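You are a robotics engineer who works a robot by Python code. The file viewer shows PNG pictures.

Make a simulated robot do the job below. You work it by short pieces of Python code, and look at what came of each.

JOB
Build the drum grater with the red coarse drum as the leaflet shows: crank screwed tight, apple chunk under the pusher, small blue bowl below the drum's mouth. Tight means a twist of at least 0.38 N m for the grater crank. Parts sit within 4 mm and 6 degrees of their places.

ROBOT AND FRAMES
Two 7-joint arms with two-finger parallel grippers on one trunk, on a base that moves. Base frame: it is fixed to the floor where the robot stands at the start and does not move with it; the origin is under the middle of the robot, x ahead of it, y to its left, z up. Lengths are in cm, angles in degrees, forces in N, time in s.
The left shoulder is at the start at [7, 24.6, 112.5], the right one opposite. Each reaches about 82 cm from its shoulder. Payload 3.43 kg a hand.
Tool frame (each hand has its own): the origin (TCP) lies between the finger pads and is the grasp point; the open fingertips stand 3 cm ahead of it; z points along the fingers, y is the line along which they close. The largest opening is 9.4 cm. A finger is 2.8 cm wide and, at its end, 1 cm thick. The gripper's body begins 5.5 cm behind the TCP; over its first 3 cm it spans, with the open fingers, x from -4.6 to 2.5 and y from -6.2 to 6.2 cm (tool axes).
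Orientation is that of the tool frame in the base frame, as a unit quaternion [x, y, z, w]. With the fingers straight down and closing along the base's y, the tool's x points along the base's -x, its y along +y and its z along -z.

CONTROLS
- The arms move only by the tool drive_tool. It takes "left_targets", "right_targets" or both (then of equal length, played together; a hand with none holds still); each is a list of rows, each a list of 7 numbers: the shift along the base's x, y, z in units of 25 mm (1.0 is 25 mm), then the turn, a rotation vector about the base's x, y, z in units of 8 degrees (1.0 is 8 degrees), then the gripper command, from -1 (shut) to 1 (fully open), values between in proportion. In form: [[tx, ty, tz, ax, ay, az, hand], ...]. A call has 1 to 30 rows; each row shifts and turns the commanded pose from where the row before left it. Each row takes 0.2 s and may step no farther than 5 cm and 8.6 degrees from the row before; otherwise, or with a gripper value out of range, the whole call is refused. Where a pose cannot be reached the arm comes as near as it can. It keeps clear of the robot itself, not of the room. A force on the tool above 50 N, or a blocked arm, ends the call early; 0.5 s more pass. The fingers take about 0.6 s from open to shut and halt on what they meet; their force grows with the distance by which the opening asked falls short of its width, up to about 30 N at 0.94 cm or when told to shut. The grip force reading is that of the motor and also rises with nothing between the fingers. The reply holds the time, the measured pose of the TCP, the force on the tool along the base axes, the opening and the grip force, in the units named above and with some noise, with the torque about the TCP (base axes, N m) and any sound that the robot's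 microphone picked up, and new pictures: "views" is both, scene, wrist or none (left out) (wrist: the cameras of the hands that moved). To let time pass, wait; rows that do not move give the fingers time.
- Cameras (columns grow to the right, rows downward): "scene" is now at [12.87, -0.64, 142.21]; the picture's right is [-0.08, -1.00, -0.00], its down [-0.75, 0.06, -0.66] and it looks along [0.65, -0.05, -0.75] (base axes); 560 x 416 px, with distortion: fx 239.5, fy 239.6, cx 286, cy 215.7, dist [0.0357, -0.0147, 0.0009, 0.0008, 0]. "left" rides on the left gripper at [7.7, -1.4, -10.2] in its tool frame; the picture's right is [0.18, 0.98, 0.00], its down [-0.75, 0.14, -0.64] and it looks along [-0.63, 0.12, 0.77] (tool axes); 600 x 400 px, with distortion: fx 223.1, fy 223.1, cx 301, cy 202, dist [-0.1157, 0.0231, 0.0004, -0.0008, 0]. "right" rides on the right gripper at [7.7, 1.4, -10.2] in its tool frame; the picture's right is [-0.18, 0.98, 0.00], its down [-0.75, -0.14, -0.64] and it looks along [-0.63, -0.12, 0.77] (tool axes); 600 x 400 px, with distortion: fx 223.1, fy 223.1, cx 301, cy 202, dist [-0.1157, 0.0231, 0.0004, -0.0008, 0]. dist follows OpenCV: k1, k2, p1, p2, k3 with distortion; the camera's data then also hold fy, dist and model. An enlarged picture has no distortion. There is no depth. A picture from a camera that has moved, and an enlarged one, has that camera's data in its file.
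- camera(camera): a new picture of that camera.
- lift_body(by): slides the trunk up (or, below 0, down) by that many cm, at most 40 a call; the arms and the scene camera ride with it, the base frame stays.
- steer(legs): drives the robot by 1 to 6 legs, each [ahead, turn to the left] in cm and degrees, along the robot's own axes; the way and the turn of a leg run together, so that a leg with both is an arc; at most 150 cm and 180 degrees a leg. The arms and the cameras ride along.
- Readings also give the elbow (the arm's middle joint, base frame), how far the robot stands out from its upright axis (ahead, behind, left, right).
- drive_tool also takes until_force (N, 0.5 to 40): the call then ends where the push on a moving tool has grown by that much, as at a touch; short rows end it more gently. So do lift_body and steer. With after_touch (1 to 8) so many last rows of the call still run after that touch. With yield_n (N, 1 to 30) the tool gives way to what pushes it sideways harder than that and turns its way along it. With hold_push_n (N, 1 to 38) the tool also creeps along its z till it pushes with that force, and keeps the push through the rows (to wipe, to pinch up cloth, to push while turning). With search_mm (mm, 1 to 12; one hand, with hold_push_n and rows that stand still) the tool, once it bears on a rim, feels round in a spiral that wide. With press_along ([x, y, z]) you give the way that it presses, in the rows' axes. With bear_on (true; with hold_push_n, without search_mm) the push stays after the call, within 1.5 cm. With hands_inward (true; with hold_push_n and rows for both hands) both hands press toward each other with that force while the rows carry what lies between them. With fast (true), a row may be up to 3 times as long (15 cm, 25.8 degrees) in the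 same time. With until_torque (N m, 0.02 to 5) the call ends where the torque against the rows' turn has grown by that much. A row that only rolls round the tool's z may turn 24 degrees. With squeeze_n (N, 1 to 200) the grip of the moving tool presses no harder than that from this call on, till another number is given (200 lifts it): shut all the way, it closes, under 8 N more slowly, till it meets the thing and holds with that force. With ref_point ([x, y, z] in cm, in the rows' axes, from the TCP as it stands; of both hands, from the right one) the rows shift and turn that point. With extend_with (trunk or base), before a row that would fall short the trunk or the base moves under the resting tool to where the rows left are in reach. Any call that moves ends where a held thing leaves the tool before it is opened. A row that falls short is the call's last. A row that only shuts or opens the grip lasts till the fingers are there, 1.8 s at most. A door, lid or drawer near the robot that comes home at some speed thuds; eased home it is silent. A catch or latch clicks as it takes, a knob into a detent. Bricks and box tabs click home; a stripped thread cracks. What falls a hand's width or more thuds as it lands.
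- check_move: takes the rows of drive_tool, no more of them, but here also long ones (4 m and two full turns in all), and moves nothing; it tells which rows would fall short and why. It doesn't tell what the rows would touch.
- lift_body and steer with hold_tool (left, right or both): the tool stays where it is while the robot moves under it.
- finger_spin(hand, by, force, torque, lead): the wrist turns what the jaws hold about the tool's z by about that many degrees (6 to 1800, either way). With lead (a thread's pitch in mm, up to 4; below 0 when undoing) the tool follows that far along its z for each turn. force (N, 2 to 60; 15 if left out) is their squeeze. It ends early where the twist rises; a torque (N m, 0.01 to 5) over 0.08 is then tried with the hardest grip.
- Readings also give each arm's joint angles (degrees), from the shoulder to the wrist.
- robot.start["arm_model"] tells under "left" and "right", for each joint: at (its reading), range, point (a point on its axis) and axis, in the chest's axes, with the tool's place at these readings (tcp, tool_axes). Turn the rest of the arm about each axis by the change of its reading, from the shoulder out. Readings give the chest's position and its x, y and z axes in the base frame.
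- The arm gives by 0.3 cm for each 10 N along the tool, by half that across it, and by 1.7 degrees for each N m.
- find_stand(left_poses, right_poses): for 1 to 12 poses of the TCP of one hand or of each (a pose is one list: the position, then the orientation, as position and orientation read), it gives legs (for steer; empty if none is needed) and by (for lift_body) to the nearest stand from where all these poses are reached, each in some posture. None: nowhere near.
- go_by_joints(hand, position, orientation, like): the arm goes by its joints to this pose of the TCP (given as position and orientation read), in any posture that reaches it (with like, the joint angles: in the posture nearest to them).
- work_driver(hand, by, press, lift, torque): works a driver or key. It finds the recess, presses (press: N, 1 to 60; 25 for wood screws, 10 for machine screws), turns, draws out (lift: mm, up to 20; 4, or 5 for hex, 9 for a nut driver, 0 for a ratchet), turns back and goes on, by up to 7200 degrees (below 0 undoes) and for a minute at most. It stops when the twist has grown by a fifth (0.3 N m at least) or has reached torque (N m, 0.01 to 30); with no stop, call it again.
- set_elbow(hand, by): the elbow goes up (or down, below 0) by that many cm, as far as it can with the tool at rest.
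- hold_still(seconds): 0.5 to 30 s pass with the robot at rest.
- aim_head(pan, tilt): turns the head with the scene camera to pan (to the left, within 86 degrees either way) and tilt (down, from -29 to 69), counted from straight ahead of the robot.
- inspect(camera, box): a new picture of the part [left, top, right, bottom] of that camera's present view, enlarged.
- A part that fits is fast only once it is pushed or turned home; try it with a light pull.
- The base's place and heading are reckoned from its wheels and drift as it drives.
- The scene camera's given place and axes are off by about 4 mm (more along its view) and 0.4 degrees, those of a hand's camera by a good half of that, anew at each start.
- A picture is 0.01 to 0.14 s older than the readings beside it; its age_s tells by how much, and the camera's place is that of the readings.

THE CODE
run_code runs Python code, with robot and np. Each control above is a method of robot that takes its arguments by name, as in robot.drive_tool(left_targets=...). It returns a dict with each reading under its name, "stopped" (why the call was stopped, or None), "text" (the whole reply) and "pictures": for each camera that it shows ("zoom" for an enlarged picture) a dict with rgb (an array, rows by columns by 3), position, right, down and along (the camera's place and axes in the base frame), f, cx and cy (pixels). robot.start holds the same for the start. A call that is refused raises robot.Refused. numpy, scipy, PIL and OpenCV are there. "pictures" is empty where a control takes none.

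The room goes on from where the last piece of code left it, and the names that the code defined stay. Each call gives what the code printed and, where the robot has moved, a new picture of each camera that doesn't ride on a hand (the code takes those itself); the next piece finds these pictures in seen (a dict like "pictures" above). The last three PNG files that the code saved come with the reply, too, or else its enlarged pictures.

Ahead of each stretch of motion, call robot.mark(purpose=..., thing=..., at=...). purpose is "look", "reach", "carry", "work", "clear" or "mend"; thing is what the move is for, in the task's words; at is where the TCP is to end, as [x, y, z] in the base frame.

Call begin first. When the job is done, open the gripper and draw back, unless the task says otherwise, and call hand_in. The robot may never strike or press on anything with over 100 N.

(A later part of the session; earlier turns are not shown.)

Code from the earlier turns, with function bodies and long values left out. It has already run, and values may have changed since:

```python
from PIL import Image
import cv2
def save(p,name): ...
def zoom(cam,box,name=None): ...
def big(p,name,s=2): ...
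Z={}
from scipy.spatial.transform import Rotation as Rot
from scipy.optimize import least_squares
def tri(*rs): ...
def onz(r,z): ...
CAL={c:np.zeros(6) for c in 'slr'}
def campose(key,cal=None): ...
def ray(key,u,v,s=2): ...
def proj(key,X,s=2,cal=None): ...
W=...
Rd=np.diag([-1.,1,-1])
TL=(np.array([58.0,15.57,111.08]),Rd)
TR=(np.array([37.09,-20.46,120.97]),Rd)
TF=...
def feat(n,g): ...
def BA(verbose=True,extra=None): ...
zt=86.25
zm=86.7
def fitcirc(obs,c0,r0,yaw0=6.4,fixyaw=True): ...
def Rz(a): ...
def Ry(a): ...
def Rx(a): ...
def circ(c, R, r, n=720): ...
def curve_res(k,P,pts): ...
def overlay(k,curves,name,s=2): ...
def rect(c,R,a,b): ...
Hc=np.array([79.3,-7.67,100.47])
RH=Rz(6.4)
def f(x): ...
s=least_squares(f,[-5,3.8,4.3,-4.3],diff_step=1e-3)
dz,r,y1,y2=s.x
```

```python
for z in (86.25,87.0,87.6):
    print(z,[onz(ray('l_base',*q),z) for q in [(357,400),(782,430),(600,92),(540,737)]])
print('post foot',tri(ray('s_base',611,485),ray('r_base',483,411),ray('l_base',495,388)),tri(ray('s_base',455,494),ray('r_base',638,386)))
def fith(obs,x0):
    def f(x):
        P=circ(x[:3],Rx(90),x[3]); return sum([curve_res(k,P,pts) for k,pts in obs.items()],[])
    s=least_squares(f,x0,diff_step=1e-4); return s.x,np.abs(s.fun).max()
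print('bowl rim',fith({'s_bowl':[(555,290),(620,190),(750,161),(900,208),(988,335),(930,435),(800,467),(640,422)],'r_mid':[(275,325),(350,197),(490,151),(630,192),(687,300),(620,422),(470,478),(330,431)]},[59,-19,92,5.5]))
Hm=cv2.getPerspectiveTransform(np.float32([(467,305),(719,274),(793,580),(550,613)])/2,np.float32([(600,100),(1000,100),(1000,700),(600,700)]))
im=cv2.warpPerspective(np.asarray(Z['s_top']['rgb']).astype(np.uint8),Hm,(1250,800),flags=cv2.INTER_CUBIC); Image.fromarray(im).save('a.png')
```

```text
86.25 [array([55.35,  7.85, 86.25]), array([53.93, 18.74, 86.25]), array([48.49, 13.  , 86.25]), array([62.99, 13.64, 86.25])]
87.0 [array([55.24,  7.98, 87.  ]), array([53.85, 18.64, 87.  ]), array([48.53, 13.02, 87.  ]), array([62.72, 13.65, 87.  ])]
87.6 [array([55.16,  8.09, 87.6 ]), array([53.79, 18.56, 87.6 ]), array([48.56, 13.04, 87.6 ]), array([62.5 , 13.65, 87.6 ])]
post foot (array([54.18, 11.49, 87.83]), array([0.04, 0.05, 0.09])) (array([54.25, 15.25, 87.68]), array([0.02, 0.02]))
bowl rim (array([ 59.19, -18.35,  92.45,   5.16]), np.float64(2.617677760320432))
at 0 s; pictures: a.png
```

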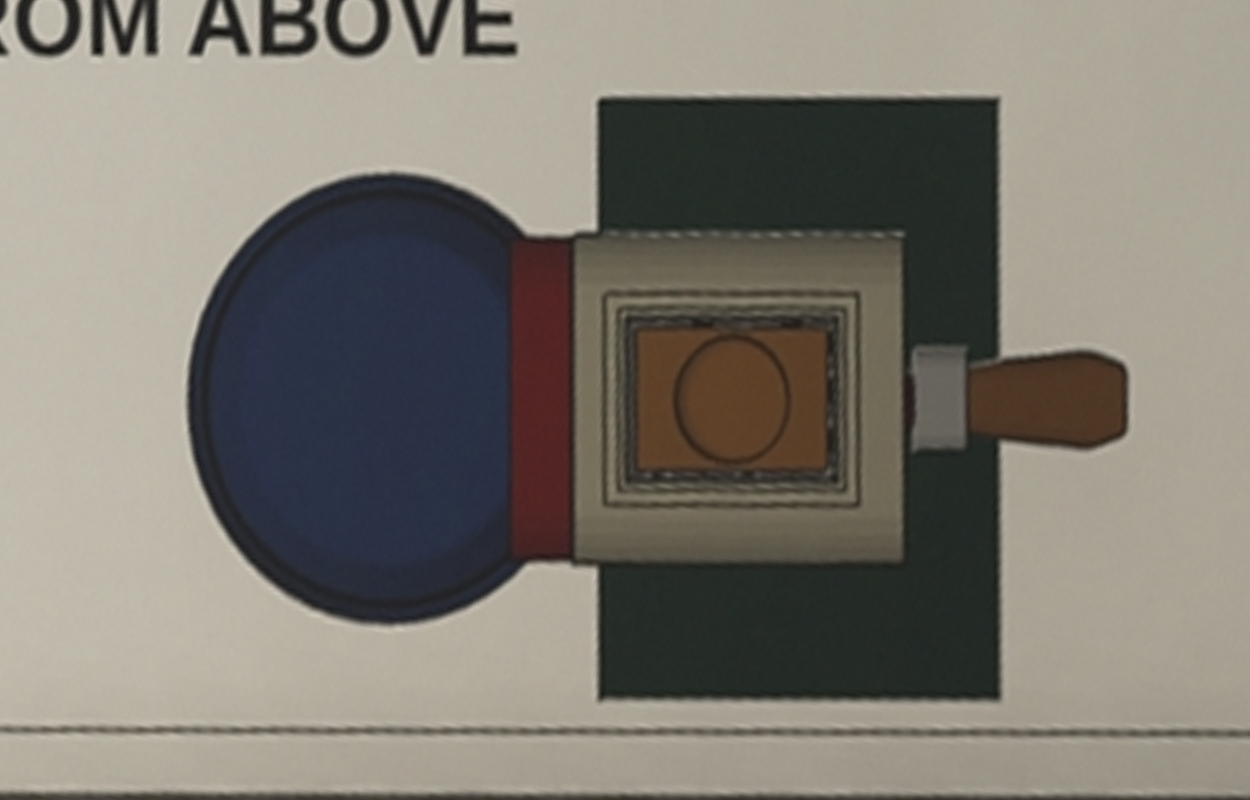

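```python
AM=robot.start['arm_model']
def fk(h,q,full=False):
    m=AM[h]; R=np.eye(3); t=np.zeros(3); pts=[];axs=[]
    for i in range(7):
        p=np.array(m['point'][i]); a=np.array(m['axis'][i]); a=a/np.linalg.norm(a)
        pts.append(R@p+t); axs.append(R@a)
        th=np.radians(q[i]-m['at'][i]); K=np.array([[0,-a[2],a[1]],[a[2],0,-a[0]],[-a[1],a[0],0]])
        Ri=np.eye(3)+np.sin(th)*K+(1-np.cos(th))*K@K
        t=R@(p-Ri@p)+t; R=R@Ri
    P=R@np.array(m['tcp'])+t; Rt=R@np.array(m['tool_axes']).T
    return (P,Rt,np.array(pts),np.array(axs)) if full else (P,Rt)
def ik(h,P,R,q0,chest,it=150):
    q=np.array(q0,float); lo,hi=np.array(AM[h]['range']).T; P=np.array(P)-chest
    for _ in range(it):
        p,r,pts,axs=fk(h,q,True)
        e=np.r_[P-p,20*Rot.from_matrix(R@r.T).as_rotvec()]
        if np.linalg.norm(e)<0.01: break
        J=np.vstack([np.cross(axs,p-pts).T,20*axs.T])
        dq=J.T@np.linalg.solve(J@J.T+2*np.eye(6),e)
        blk=((q<=lo+1)&(dq<0))|((q>=hi-1)&(dq>0))
        if blk.any(): J[:,blk]=0; dq=J.T@np.linalg.solve(J@J.T+2*np.eye(6),e)
        dq=np.degrees(dq); dq*=min(1,10/max(np.abs(dq).max(),1e-9)); q=np.clip(q+dq,lo+1,hi-1)
    return q,np.linalg.norm(e)
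def Q(R): return Rot.from_matrix(R).as_quat().tolist()
def frame(z,x):
    z=np.array(z,float);z/=np.linalg.norm(z);x=np.array(x,float);x-=z*(x@z);x/=np.linalg.norm(x); return np.stack([x,np.cross(z,x),z],1)
def pathik(h,wps,q0,chest,n=12):
    q=np.array(q0); p,r=fk(h,q); p=p+chest
    for name,P,R in wps:
        P=np.array(P,float); rv=Rot.from_matrix(R@r.T).as_rotvec(); worst=0
        for i in range(1,n+1):
            q,e=ik(h,p+(P-p)*i/n,Rot.from_rotvec(rv*i/n).as_matrix()@r,q,chest); worst=max(worst,e)
        pts=fk(h,q,True)[2]+chest
        print(name,'err %.2f/%.2f'%(e,worst),np.round(q),'elbow',pts[3].round(0),'wr',pts[5].round(0)); p,r=P,R
    return q
for dx in (12,15):
  ch=np.array([dx,0,112.5])
  for sg in (90,-90):
    print(dx,sg)
    pathik('right',[('house',[79.4,-9,100.8],Rz(6.4+sg)@Rd),('stand',[55.6,14,110],Rz(sg)@Rd),('drum',[81.6,-29.5,93.5],Rz(6.4+sg)@Rd),('pre',[55.6,32,102.3],Rz(sg)@Rd),('crank',[70.3,-22.4,90.5],Rz(37)@Rd)],AM['right']['at'],ch)
  pathik('left',[('pre',[55.6,34,100],frame([0,-1,0],[-1,0,0])),('in',[55.6,22.5,100],frame([0,-1,0],[-1,0,0])),('in',[55.6,22.5,100],frame([0,-1,0],[0,0,1]))],AM['left']['at'],ch)
r=robot.find_stand(right_poses=[[79.4,-9,100.8]+Q(Rz(96.4)@Rd),[81.6,-29.5,93.5]+Q(Rz(96.4)@Rd),[55.6,32,102.3]+Q(Rz(90)@Rd),[55.6,7,100]+Q(frame([0,1,0],[0,0,1]))],left_poses=[[55.6,22.5,100]+Q(frame([0,-1,0],[0,0,1]))]); print(r['text'])
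```

```text
12 90
house err 0.10/0.10 [  98.   -9.   77.   11.  -35. -117.  -38.] elbow [ 47. -17. 116.] wr [ 79.  -9. 120.]
stand err 0.00/0.00 [ 122.   -9.   80.   66.  -19. -110.   18.] elbow [ 43. -17. 127.] wr [ 56.  14. 129.]
drum err 0.09/0.09 [  91.   10.   80.   11.  -46. -108.  -61.] elbow [ 48. -27. 113.] wr [ 81. -29. 113.]
pre err 28.91/28.91 [  94.  -22.   88.    3.    1. -122.  -18.] elbow [ 45. -11. 114.] wr [ 76.   0. 117.]
crank err 8.06/25.25 [  88.   -2.    6.    3.   38. -125.   10.] elbow [ 48. -23. 108.] wr [ 81. -22. 108.]
12 -90
house err 0.10/0.10 [ 102.  -11.   32.   11.    7. -112.  137.] elbow [ 47. -17. 116.] wr [ 79.  -9. 120.]
stand err 0.00/0.00 [147. -21.  47.  66.  16. -93. 170.] elbow [ 35. -12. 133.] wr [ 56.  14. 129.]
drum err 0.08/0.08 [  95.    7.   30.   11.    2. -103.  114.] elbow [ 48. -27. 113.] wr [ 81. -29. 113.]
pre err 9.72/9.72 [115. -22.  72.  54. -24. -77. 171.] elbow [ 43. -11. 123.] wr [ 57.  19. 120.]
crank err 0.00/5.83 [  71.   39.  113.   81.  -65. -121.   43.] elbow [ 42. -41. 106.] wr [ 70. -22. 110.]
pre err 0.00/0.01 [ 139.   76.   11.   91.   47. -104.    2.] elbow [ 26.  53. 116.] wr [ 56.  53. 100.]
in err 0.00/0.00 [134.  68.  16. 107.  46. -81. -14.] elbow [ 29.  51. 119.] wr [ 56.  42. 100.]
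in err 0.00/0.00 [139.  56.   4. 107.  62. -88.  68.] elbow [ 32.  48. 123.] wr [ 56.  41. 100.]
15 90
house err 0.00/0.00 [ 103.    8.   76.   45.  -36. -111.  -25.] elbow [ 50. -26. 118.] wr [ 79.  -9. 120.]
stand err 0.00/0.00 [ 125.   -7.   80.   73.  -19. -107.   20.] elbow [ 45. -18. 128.] wr [ 56.  14. 129.]
drum err 0.00/0.01 [  95.   29.   77.   46.  -47. -104.  -48.] elbow [ 49. -36. 114.] wr [ 82. -29. 113.]
pre err 8.50/8.50 [109. -22.  83.  58. -44. -87.  20.] elbow [ 46. -11. 121.] wr [ 56.  21. 121.]
crank err 0.00/5.19 [101.  44.  71.  90. -54. -94.  35.] elbow [ 44. -43. 116.] wr [ 70. -22. 110.]
15 -90
house err 0.00/0.01 [119.  -3.  31.  45.   2. -93. 136.] elbow [ 49. -21. 124.] wr [ 79.  -9. 120.]
stand err 0.00/0.00 [152. -20.  50.  73.  16. -89. 171.] elbow [ 36. -13. 135.] wr [ 56.  14. 129.]
drum err 0.00/0.01 [112.  16.  25.  46.  -6. -85. 114.] elbow [ 49. -31. 121.] wr [ 82. -30. 113.]
pre err 9.54/9.54 [127. -22.  64.  67. -17. -64. 171.] elbow [ 43. -11. 127.] wr [ 55.  19. 120.]
crank err 0.00/5.61 [  87.   46.   90.   90.  -59. -106.   40.] elbow [ 44. -43. 111.] wr [ 70. -22. 110.]
pre err 0.00/0.01 [ 166.   82.  -12.   98.   40. -102.    4.] elbow [ 26.  53. 115.] wr [ 56.  53. 100.]
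in err 0.00/0.01 [143.  78.  11. 113.  35. -77. -10.] elbow [ 28.  53. 116.] wr [ 56.  42. 100.]
in err 0.00/0.00 [146.  61.  -2. 113.  55. -84.  68.] elbow [ 32.  50. 123.] wr [ 56.  41. 100.]
legs: [[0.0, 26.6], [16.77, 0.0], [0.0, 3.4]]
by: 0.0
at 0 s; pictures: scene
```

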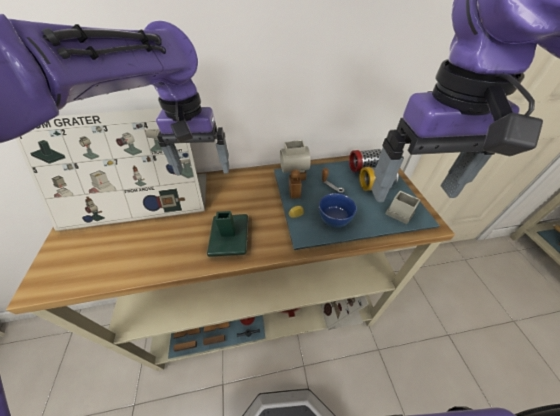

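```python
from scipy.spatial.transform import Slerp
from scipy.ndimage import gaussian_filter1d
CMD={'left':[TL[0].copy(),Rd.copy(),1.0],'right':[TR[0].copy(),Rd.copy(),1.0]}
LAST=dict(robot.start)
def G(w): return float(np.clip(w/9.4*2-1,-1,1))
def plan(h,wps,v=3.5,w=7.5,n=None,blend=2.0,ease=2.0):
    """wps: list of (pos,R or None,grip or None). returns poses per row"""
    p,r,g=CMD[h]; Ps=[p];Rs=[r];Gs=[g];T=[0]
    for wp in wps:
        P,R,g2=(list(wp)+[None]*3)[:3]; vv=wp[3] if len(wp)>3 else v
        P=Ps[-1] if P is None else np.array(P,float); R=Rs[-1] if R is None else R; g2=Gs[-1] if g2 is None else g2
        T.append(T[-1]+max(np.linalg.norm(P-Ps[-1])/vv,np.degrees(Rot.from_matrix(R@Rs[-1].T).magnitude())/w,1e-3)); Ps.append(P);Rs.append(R);Gs.append(g2)
    T=np.array(T);Ps=np.array(Ps)
    def pos(t):
        x=np.array([np.interp(t,T,Ps[:,i]) for i in range(3)])
        for k in range(1,len(T)-1):
            b=min(blend,(T[k]-T[k-1])/2,(T[k+1]-T[k])/2); d=b-abs(t-T[k])
            if d>0: x=x+((Ps[k+1]-Ps[k])/(T[k+1]-T[k])-(Ps[k]-Ps[k-1])/(T[k]-T[k-1]))*d*d/(4*b)
        return x
    if n is None: n=int(np.ceil(T[-1]+ease))
    k=np.arange(n)+.5; vel=np.minimum(1,np.minimum(k,n-k)/max(ease,1e-6)); ts=np.cumsum(vel); ts=np.minimum(ts/ts[-1]*T[-1],T[-1])
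    sl=Slerp(T,Rot.from_matrix(np.array(Rs)))
    return [(pos(t),sl(t).as_matrix(),float(np.interp(t,T,Gs))) for t in ts]
def rows(h,poses,start=None):
    p,r=(start or CMD[h])[:2]; out=[]
    for P,R,g in poses:
        out.append([float(a) for a in np.r_[(P-p)/2.5,np.degrees(Rot.from_matrix(R@r.T).as_rotvec())/8,g]]); p,r=P,R
    return out
def meas(h,r=None):
    r=r or LAST; return np.array(r[h+'_position'],float),Rot.from_quat(r[h+'_orientation']).as_matrix()
def rep(r,hs):
    print('t',r.get('time'),'stopped:',r['stopped'],*[f'| {k}: {r[k]}' for k in r if k not in robot.start])
    for h in hs:
        if h+'_position' not in r: continue
        p,R=meas(h,r)
        print(' ',h,p,'d',p-CMD[h][0],'dR',np.degrees(Rot.from_matrix(R@CMD[h][1].T).as_rotvec()),'F',r[h+'_contact_force'],'T',r[h+'_wrist_torque'],'open',r[h+'_opening'],r[h+'_grasp_force'],'q',r[h+'_joint angles'])
def run(left=None,right=None,quiet=False,**kw):
    P={h:v for h,v in (('left',left),('right',right)) if v}
    n=max(len(v) for v in P.values()); P={h:v+[v[-1]]*(n-len(v)) for h,v in P.items()}
    for i in range(0,n,30):
        r=robot.drive_tool(**{h+'_targets':rows(h,v[i:i+30]) for h,v in P.items()},**kw); LAST.update(r)
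        for h,v in P.items():
            CMD[h]=list(v[i:i+30][-1])
            if r['stopped'] or 'hold_push_n' in kw or 'yield_n' in kw: CMD[h][:2]=meas(h,r)
        if r['stopped']: break
    if not quiet: rep(r,P)
    return r
def chk(left=None,right=None):
    P={h:v for h,v in (('left',left),('right',right)) if v}
    n=max(len(v) for v in P.values()); P={h:v+[v[-1]]*(n-len(v)) for h,v in P.items()}
    r=robot.check_move(**{h+'_targets':rows(h,v[:30]) for h,v in P.items()}); print(n,'rows:',r['text']); return r
def stay(h,g=None,n=1): return [(CMD[h][0],CMD[h][1],CMD[h][2] if g is None else g)]*n
RL=frame([0,-1,0],[-1,0,0])
pl=plan('left',[([49,24,110],Rx(-30)@Rd),([40.6,36,104],RL)])
c=chk(left=pl); print(c.keys())
```

```text
15 rows: every row is in reach
dict_keys(['stopped', 'text', 'every row is in reach', 'pictures'])
at 0 s; pictures: scene
```

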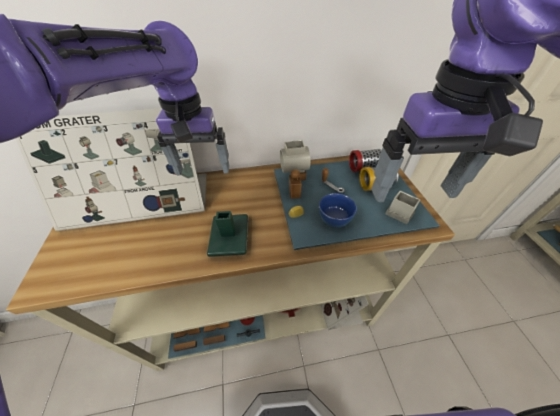

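```python
robot.mark(purpose='reach',thing='red coarse drum (left hand ready to take it)',at=[40.6,36,104])
r=run(left=pl); print(r['text'])
Z['s_p4']=zoom('scene',[135,115,205,190]); big(Z['s_p4'],'a.png')
Z['s_lf']=zoom('scene',[0,90,240,300]); big(Z['s_lf'],'b.png')
Z['l_w0']=zoom('left',[130,20,480,260]); big(Z['l_w0'],'c.png')
```

```text
t 3.6 stopped: None | left joints allow a turn about the tool's z of: [170.0, -170.0]
  left [ 40.53  36.05 104.1 ] d [-0.07  0.05  0.1 ] dR [0.   0.08 0.08] F [0.6, -0.7, 0.6] T [0.01, 0.0, 0.02] open 9.38 0.0 q [164.9, 66.5, -18.6, 96.7, 58.4, -111.0, 1.3]
time: 3.6
left_position: [40.53, 36.05, 104.1]
left_orientation: [0.001, -0.707, 0.707, 0.0]
left_contact_force: [0.6, -0.7, 0.6]
left_wrist_torque: [0.01, 0.0, 0.02]
left_opening: 9.38
left_grasp_force: 0.0
left_joint angles: [164.9, 66.5, -18.6, 96.7, 58.4, -111.0, 1.3]
left_elbow: [12.7, 51.65, 122.29]
right_position: [37.19, -20.4, 121.04]
right_orientation: [0.0, 1.0, 0.0, 0.0]
right_contact_force: [-0.3, 0.2, -0.5]
right_wrist_torque: [-0.01, 0.0, 0.0]
right_opening: 9.41
right_grasp_force: 0.2
right_joint angles: [169.6, 44.0, 45.9, 109.8, 2.4, -118.1, 86.3]
right_elbow: [13.16, -43.32, 134.05]
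left joints allow a turn about the tool's z of: [170.0, -170.0]
trunk travel left (down, up): [-70.5, 13.5]
robot x, y, heading: [0.06, -0.34, -0.0]
stands out: [45.5, 27.2, 60.6, 51.1]
chest position: [0.01, 0.03, 112.53]
chest axes: [[1.0, 0.0, -0.0001], [0.0, 1.0, -0.0001], [0.0001, 0.0001, 1.0]]
head pan, tilt: [-4.6, 49.0]
at 4 s; pictures: scene, a.png, b.png, c.png
```

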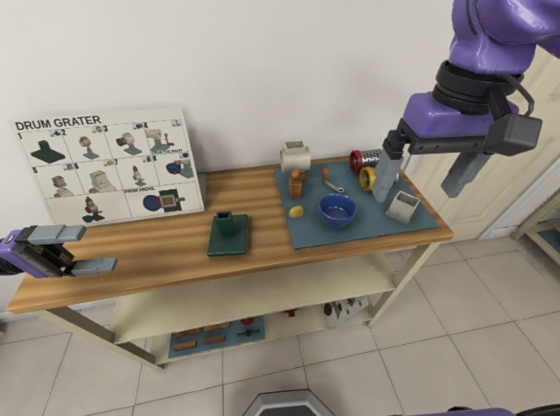

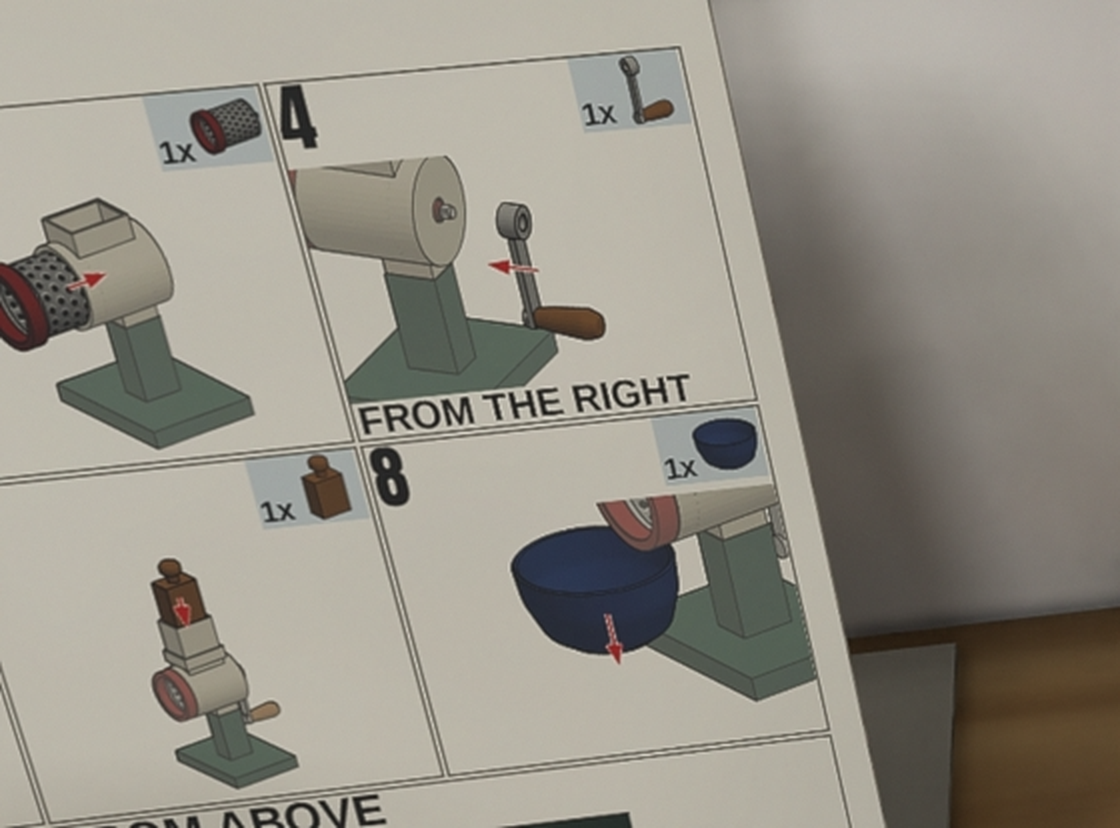

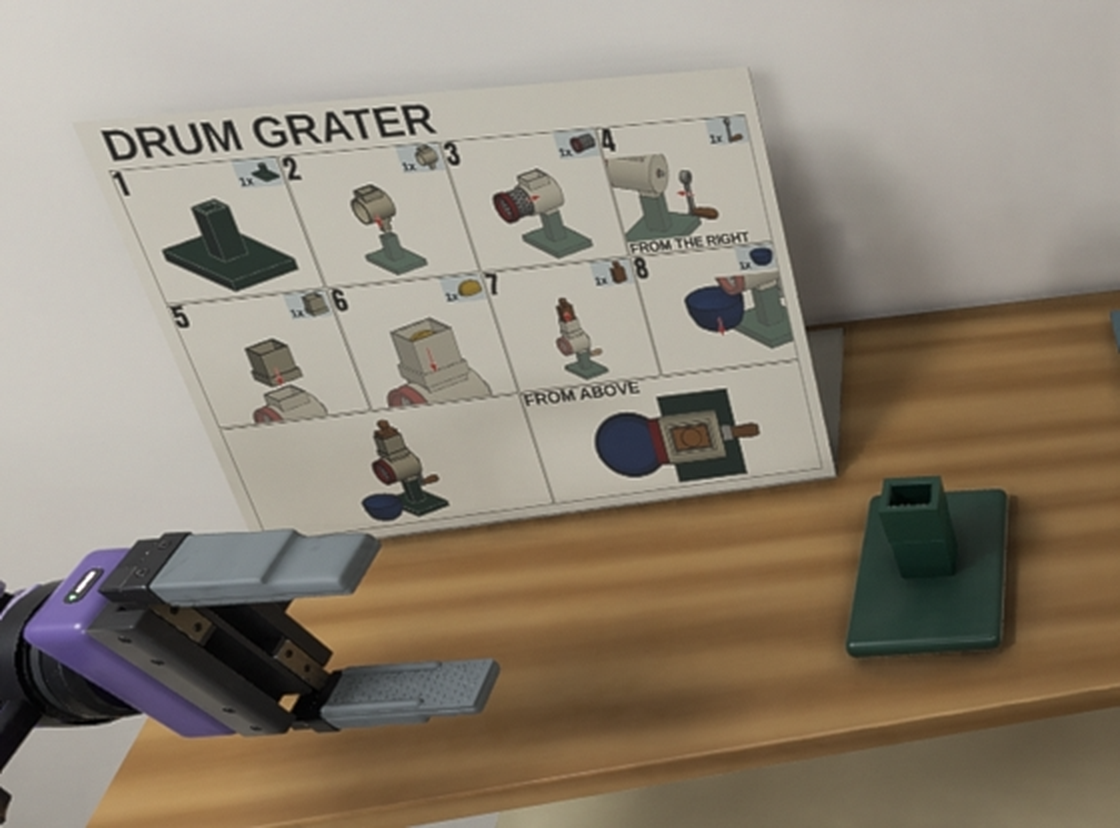

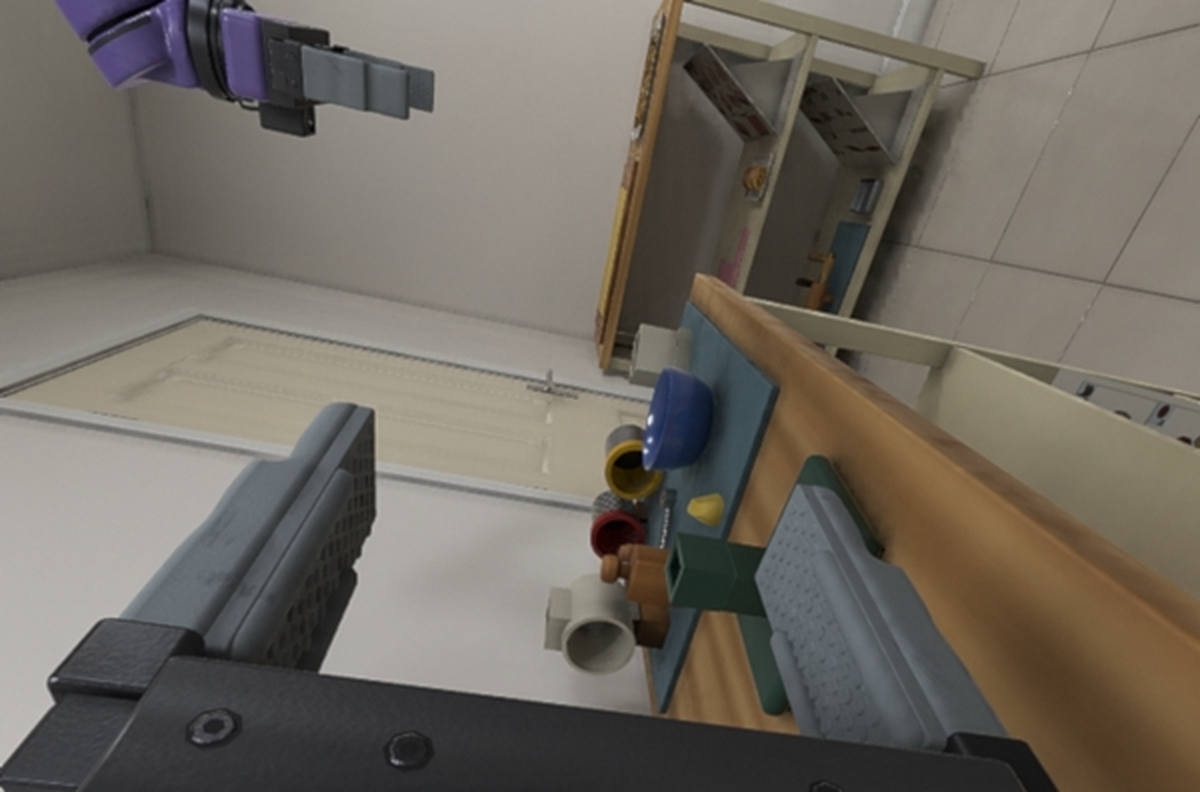

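```python
Z['l_w1']=zoom('left',[275,165,365,225]); big(Z['l_w1'],'a.png')
Z['l_w2']=zoom('left',[290,95,380,170]); big(Z['l_w2'],'b.png')
Z['s_lg2']=zoom('scene',[0,215,125,290]); big(Z['s_lg2'],'c.png')
print('leaflet bottom',onz(ray('s_lf',835,476),86.4),onz(ray('s_lf',385,535),86.4))
```

```text
leaflet bottom [65.9  22.03 86.4 ] [62.31 55.18 86.4 ]
at 4 s; pictures: a.png, b.png, c.png
```

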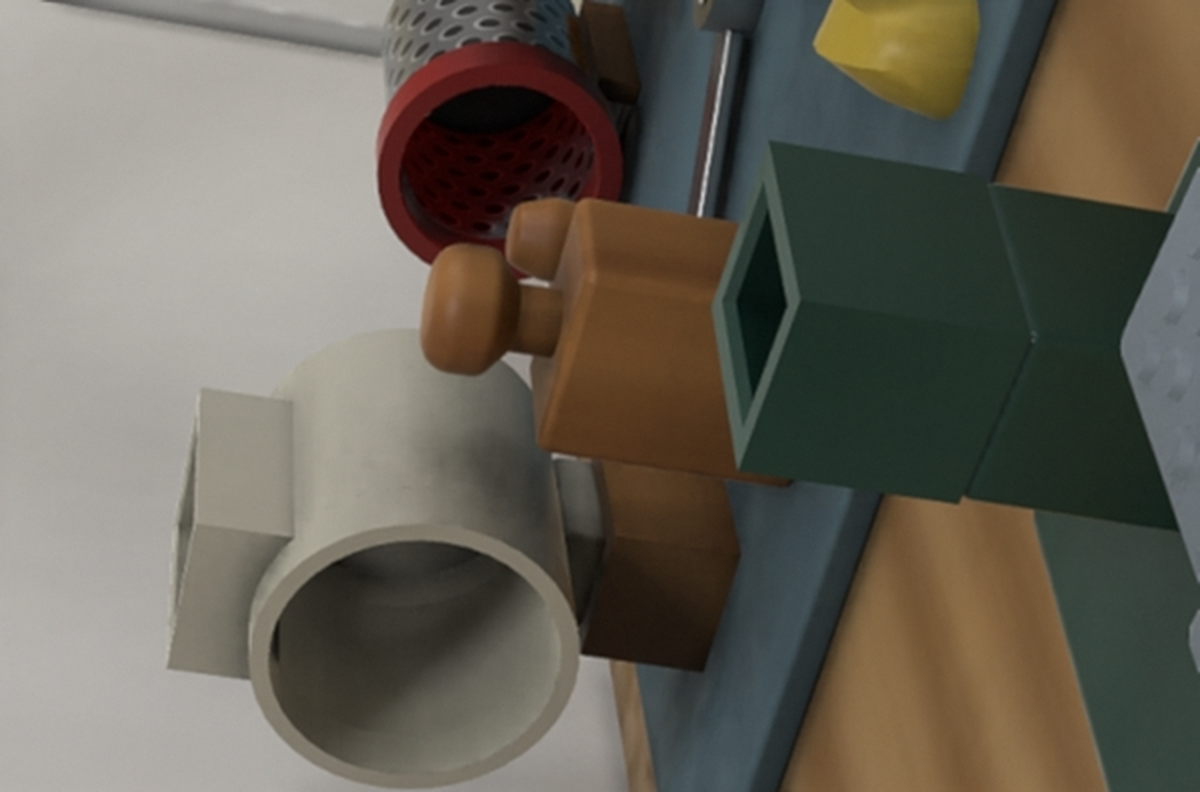

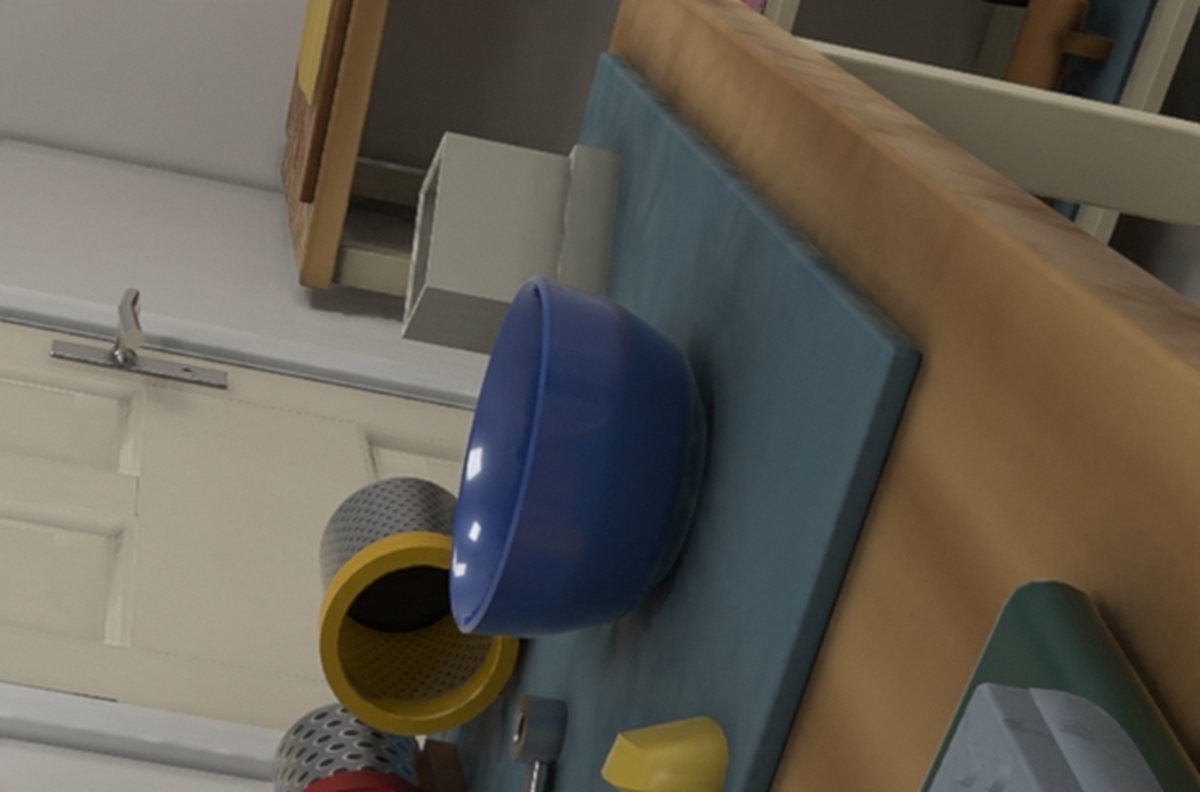

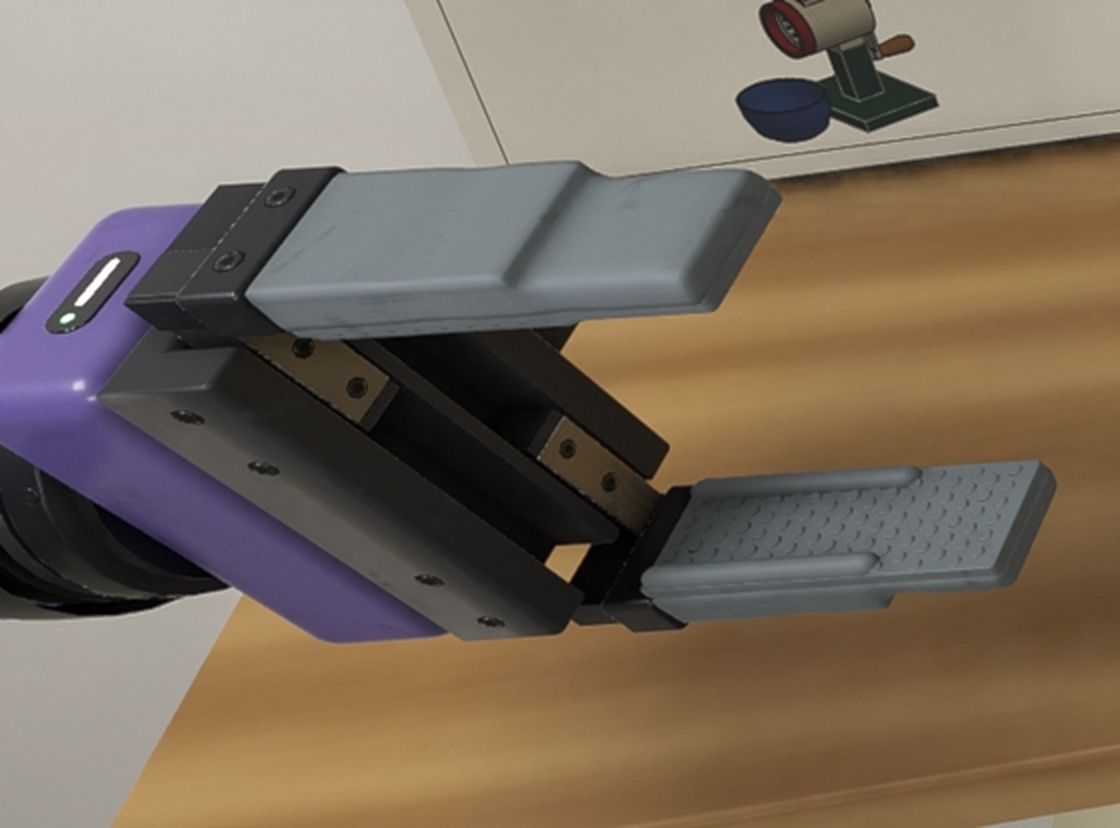

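```python
W['p1'].append(('l_w1',802,301)); W['p2'].append(('l_w1',770,140)); W['p3'].append(('l_w1',713,306)); W['p4'].append(('l_w1',739,470))
W['ch'].append(('l_w1',202,389)); W['ch0']=[('s_house',283,166),('l_w1',195,526)]; W['ch3']=[('s_house',255,78),('l_w1',167,667)]
W['h1'].append(('l_w2',427,287)); W['h2'].append(('l_w2',402,337)); W['h5']=[('s_hop',561,389),('l_w2',446,131)]; W['h4'].append(('l_w2',622,153))
W['m1'].append(('l_w2',603,53))
TL2=(np.array([40.58,36.02,104.03]),RL)
TF+=[('s_lg2',TL2,'D',187,416),('s_lg2',TL2,'C',263,467),('s_lg2',TL2,'B',429,579),('s_lg2',TL2,'A',491,621)]
PW,GF=BA()
print('collar',tri(ray('l_w1',1034,337),ray('s_base',416,386),ray('r_base',762,457)))
robot.mark(purpose='reach',thing='grater housing (drive nearer to the table)',at=[52.1,-20.4,121])
r=robot.steer(legs=[[15,0]]); LAST.update(r); print(r['text'])
```

```text
{'s': array([-0.54,  0.11, -0.43,  0.45, -0.31, -0.2 ]), 'l': array([-0.02,  0.09, -0.2 , -0.08,  0.24, -0.23]), 'r': array([ 0.12, -0.04,  0.2 ,  0.26, -0.24, -0.21])} 
sd [0.06 0.1  0.1  0.06 0.06 0.03 0.03 0.1  0.09 0.09 0.07 0.07 0.03 0.1  0.09 0.07 0.05 0.05] 
 [ 2.5   2.17  3.94 -6.49 -1.24  4.79  2.9 ] cost 14.274020681052408 192 1.6495950540012683
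p1 [54.13 15.27 95.2 ] [0.13 0.04 0.05]
p2 [54.12 11.49 95.2 ] [0.13 0.04 0.06]
p3 [57.1  11.49 95.2 ] [0.13 0.04 0.05]
p4 [57.1 15.3 95.2] [0.13 0.04 0.06]
hub [ 70.38 -22.46  88.32] [0.18 0.08 0.13]
pu1 [68.99 -8.92 92.93] [0.16 0.05 0.11]
pu2 [68.89 -5.69 92.96] [0.16 0.05 0.11]
knob [ 76.24 -18.01  92.44] [0.21 0.1  0.15]
ch [ 77.63 -10.85 100.51] [0.19 0.07 0.1 ]
ch2 [ 81.87 -10.36 100.43] [0.23 0.09 0.12]
lf [65.91 21.97 86.57] [0.19 0.11 0.16]
lf2 [66.31 23.   87.07] [0.19 0.11 0.16]
h1 [ 60.1  -34.84  93.46] [0.19 0.11 0.14]
h2 [ 63.13 -37.76  93.51] [0.2  0.12 0.15]
h3 [ 60.11 -34.36  86.8 ] [0.21 0.12 0.2 ]
h4 [ 55.38 -39.12  86.95] [0.18 0.13 0.17]
m1 [ 54.32 -48.51  86.79] [0.19 0.17 0.18]
m2 [49.46 -4.91 86.77] [0.18 0.06 0.2 ]
ch0 [ 76.97  -4.92 100.51] [0.19 0.07 0.1 ]
ch3 [ 81.18  -4.48 100.52] [0.19 0.07 0.1 ]
h5 [ 55.85 -39.01  93.56] [0.19 0.14 0.15]
collar (array([54.14, 15.3 , 91.98]), array([0.03, 0.02, 0.02]))
time: 5.7
left_position: [55.89, 36.1, 103.85]
left_orientation: [-0.001, -0.707, 0.707, 0.0]
left_contact_force: [0.2, 0.0, -0.3]
left_wrist_torque: [-0.02, -0.01, 0.01]
left_opening: 9.38
left_grasp_force: 0.1
left_joint angles: [164.9, 66.5, -18.5, 96.6, 58.3, -111.0, 1.4]
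left_elbow: [27.58, 51.68, 122.13]
right_position: [52.35, -20.5, 121.01]
right_orientation: [0.0, 1.0, 0.0, 0.001]
right_contact_force: [0.5, 0.2, -0.4]
right_wrist_torque: [-0.03, 0.0, 0.01]
right_opening: 9.41
right_grasp_force: 0.1
right_joint angles: [169.6, 44.0, 45.9, 109.8, 2.4, -118.1, 86.3]
right_elbow: [28.27, -43.4, 134.23]
trunk travel left (down, up): [-70.5, 13.5]
robot x, y, heading: [15.34, 0.25, 0.1]
stands out: [45.4, 27.2, 60.6, 51.1]
chest position: [15.25, 0.03, 112.55]
chest axes: [[1.0, -0.0001, 0.0008], [0.0001, 1.0, -0.0001], [-0.0008, 0.0001, 1.0]]
head pan, tilt: [-4.6, 49.0]
at 6 s; pictures: scene
```

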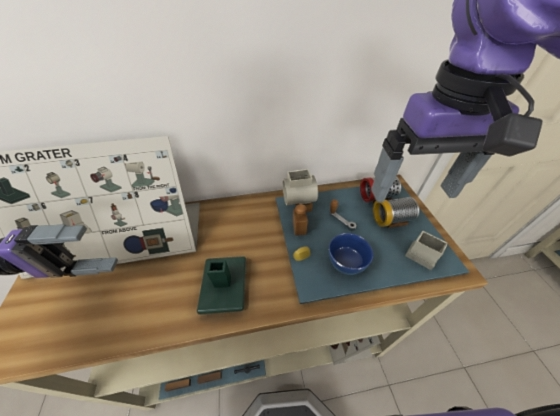

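```python
OLD=set(Z)
CMD['left'][0]=np.array([55.82,36.05,104.0]); CMD['right'][0]=np.array([52.35,-20.45,121.0])
Z['s2_post']=zoom('scene',[180,248,270,318]); big(Z['s2_post'],'a.png')
Z['s2_house']=zoom('scene',[272,165,362,235]); big(Z['s2_house'],'b.png')
Z['r2_all']=zoom('right',[220,120,400,250]); big(Z['r2_all'],'c.png')
for k in ['s2_post','r2_all']: print({a:np.round(b,4).tolist() for a,b in Z[k].items() if a!='rgb'})
print(proj('s2_post',[PW[n] for n in ['p1','p2','p3','p4']])); print(proj('s2_house',[PW[n] for n in ['ch0','ch','ch2','ch3','hub']]))
```

```text
{'position': [28.04, -0.64, 142.24], 'right': [-0.08, -0.9968, 0.0], 'down': [-0.7514, 0.0603, -0.6571], 'along': [0.655, -0.0526, -0.7538], 'f': 1424.6, 'cx': 640.6, 'cy': -190.4, 'age_s': 0.105}
{'position': [44.61, -19.07, 131.2], 'right': [0.184, 0.9829, 0.0005], 'down': [0.7526, -0.1412, 0.6432], 'along': [0.6323, -0.118, -0.7657], 'f': 654.7, 'cx': 271.2, 'cy': 250.7, 'age_s': 0.091}
[[342.65 302.28]
 [551.2  288.82]
 [566.3  147.89]
 [363.82 160.78]]
[[251.02 192.71]
 [506.33 160.98]
 [459.51  50.32]
 [217.17  77.29]
 [976.73 712.37]]
at 6 s; pictures: a.png, b.png, c.png
```

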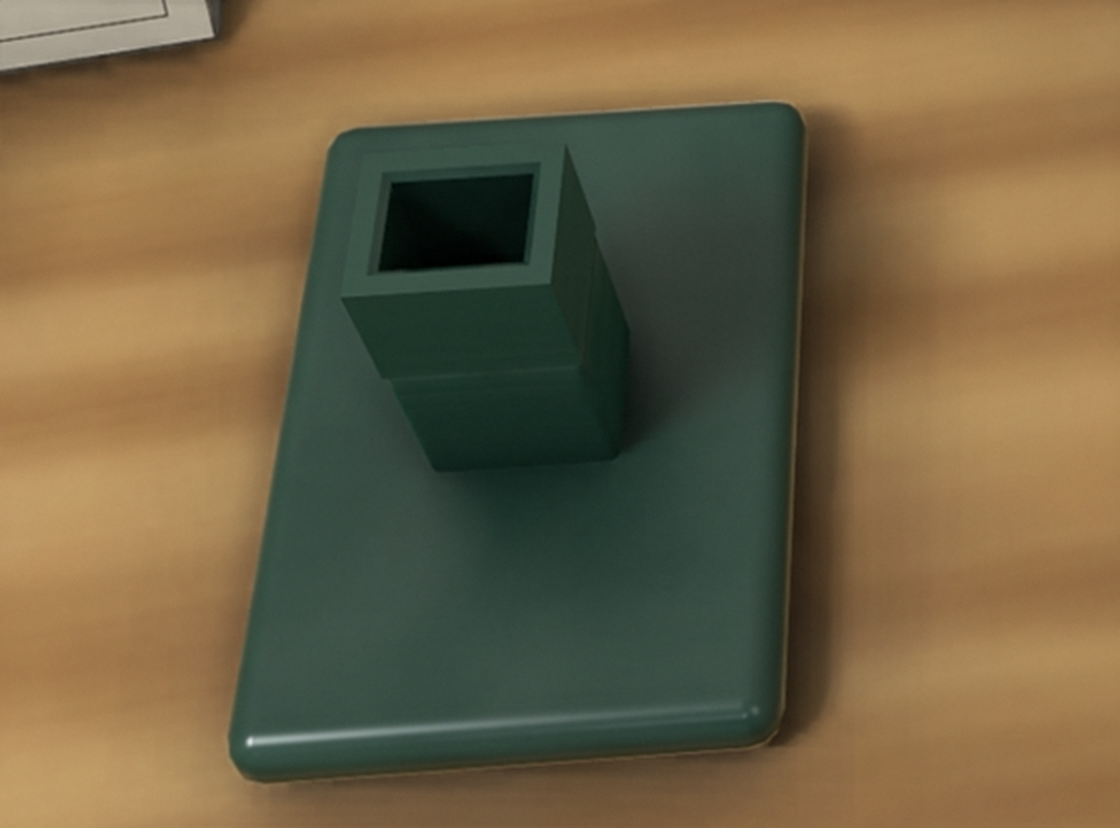

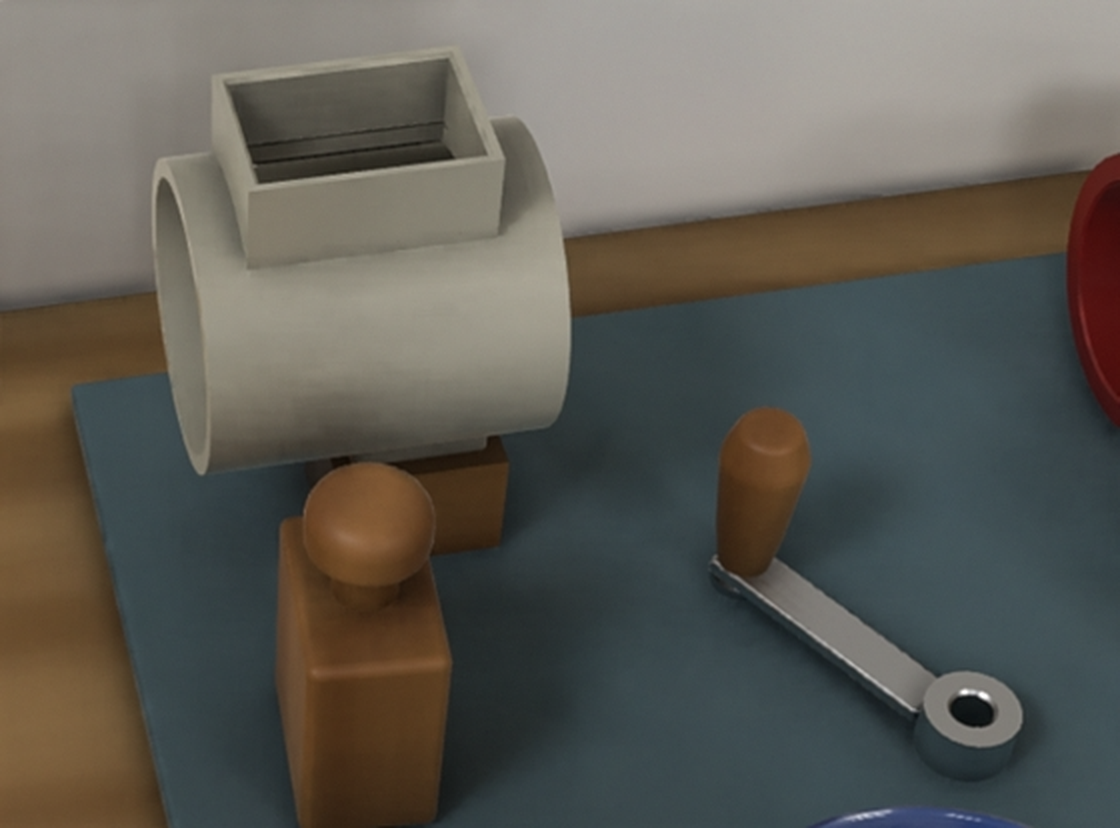

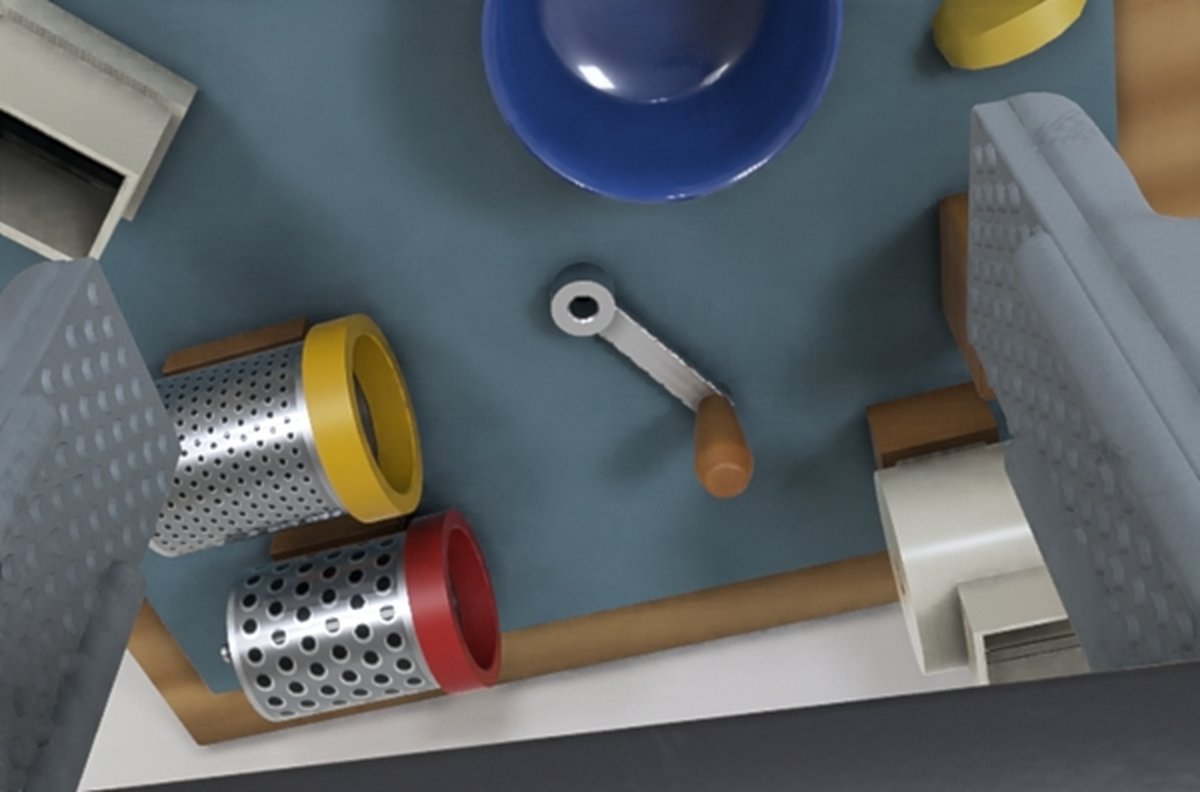

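```python
Z['s2_drum']=zoom('scene',[345,165,435,235]); big(Z['s2_drum'],'a.png')
Z['s2_hop']=zoom('scene',[385,218,475,288]); big(Z['s2_hop'],'b.png')
Z['l2_post']=zoom('left',[265,85,385,185]); big(Z['l2_post'],'c.png')
print(proj('l2_post',[PW[n] for n in ['p1','p2','p3','p4','ch0','ch','ch3']]))
```

```text
[[923.99 126.46]
 [877.17  70.25]
 [823.11 227.72]
 [862.33 295.31]
 [392.07 620.38]
 [389.97 556.11]
 [370.42 726.4 ]]
at 6 s; pictures: a.png, b.png, c.png
```

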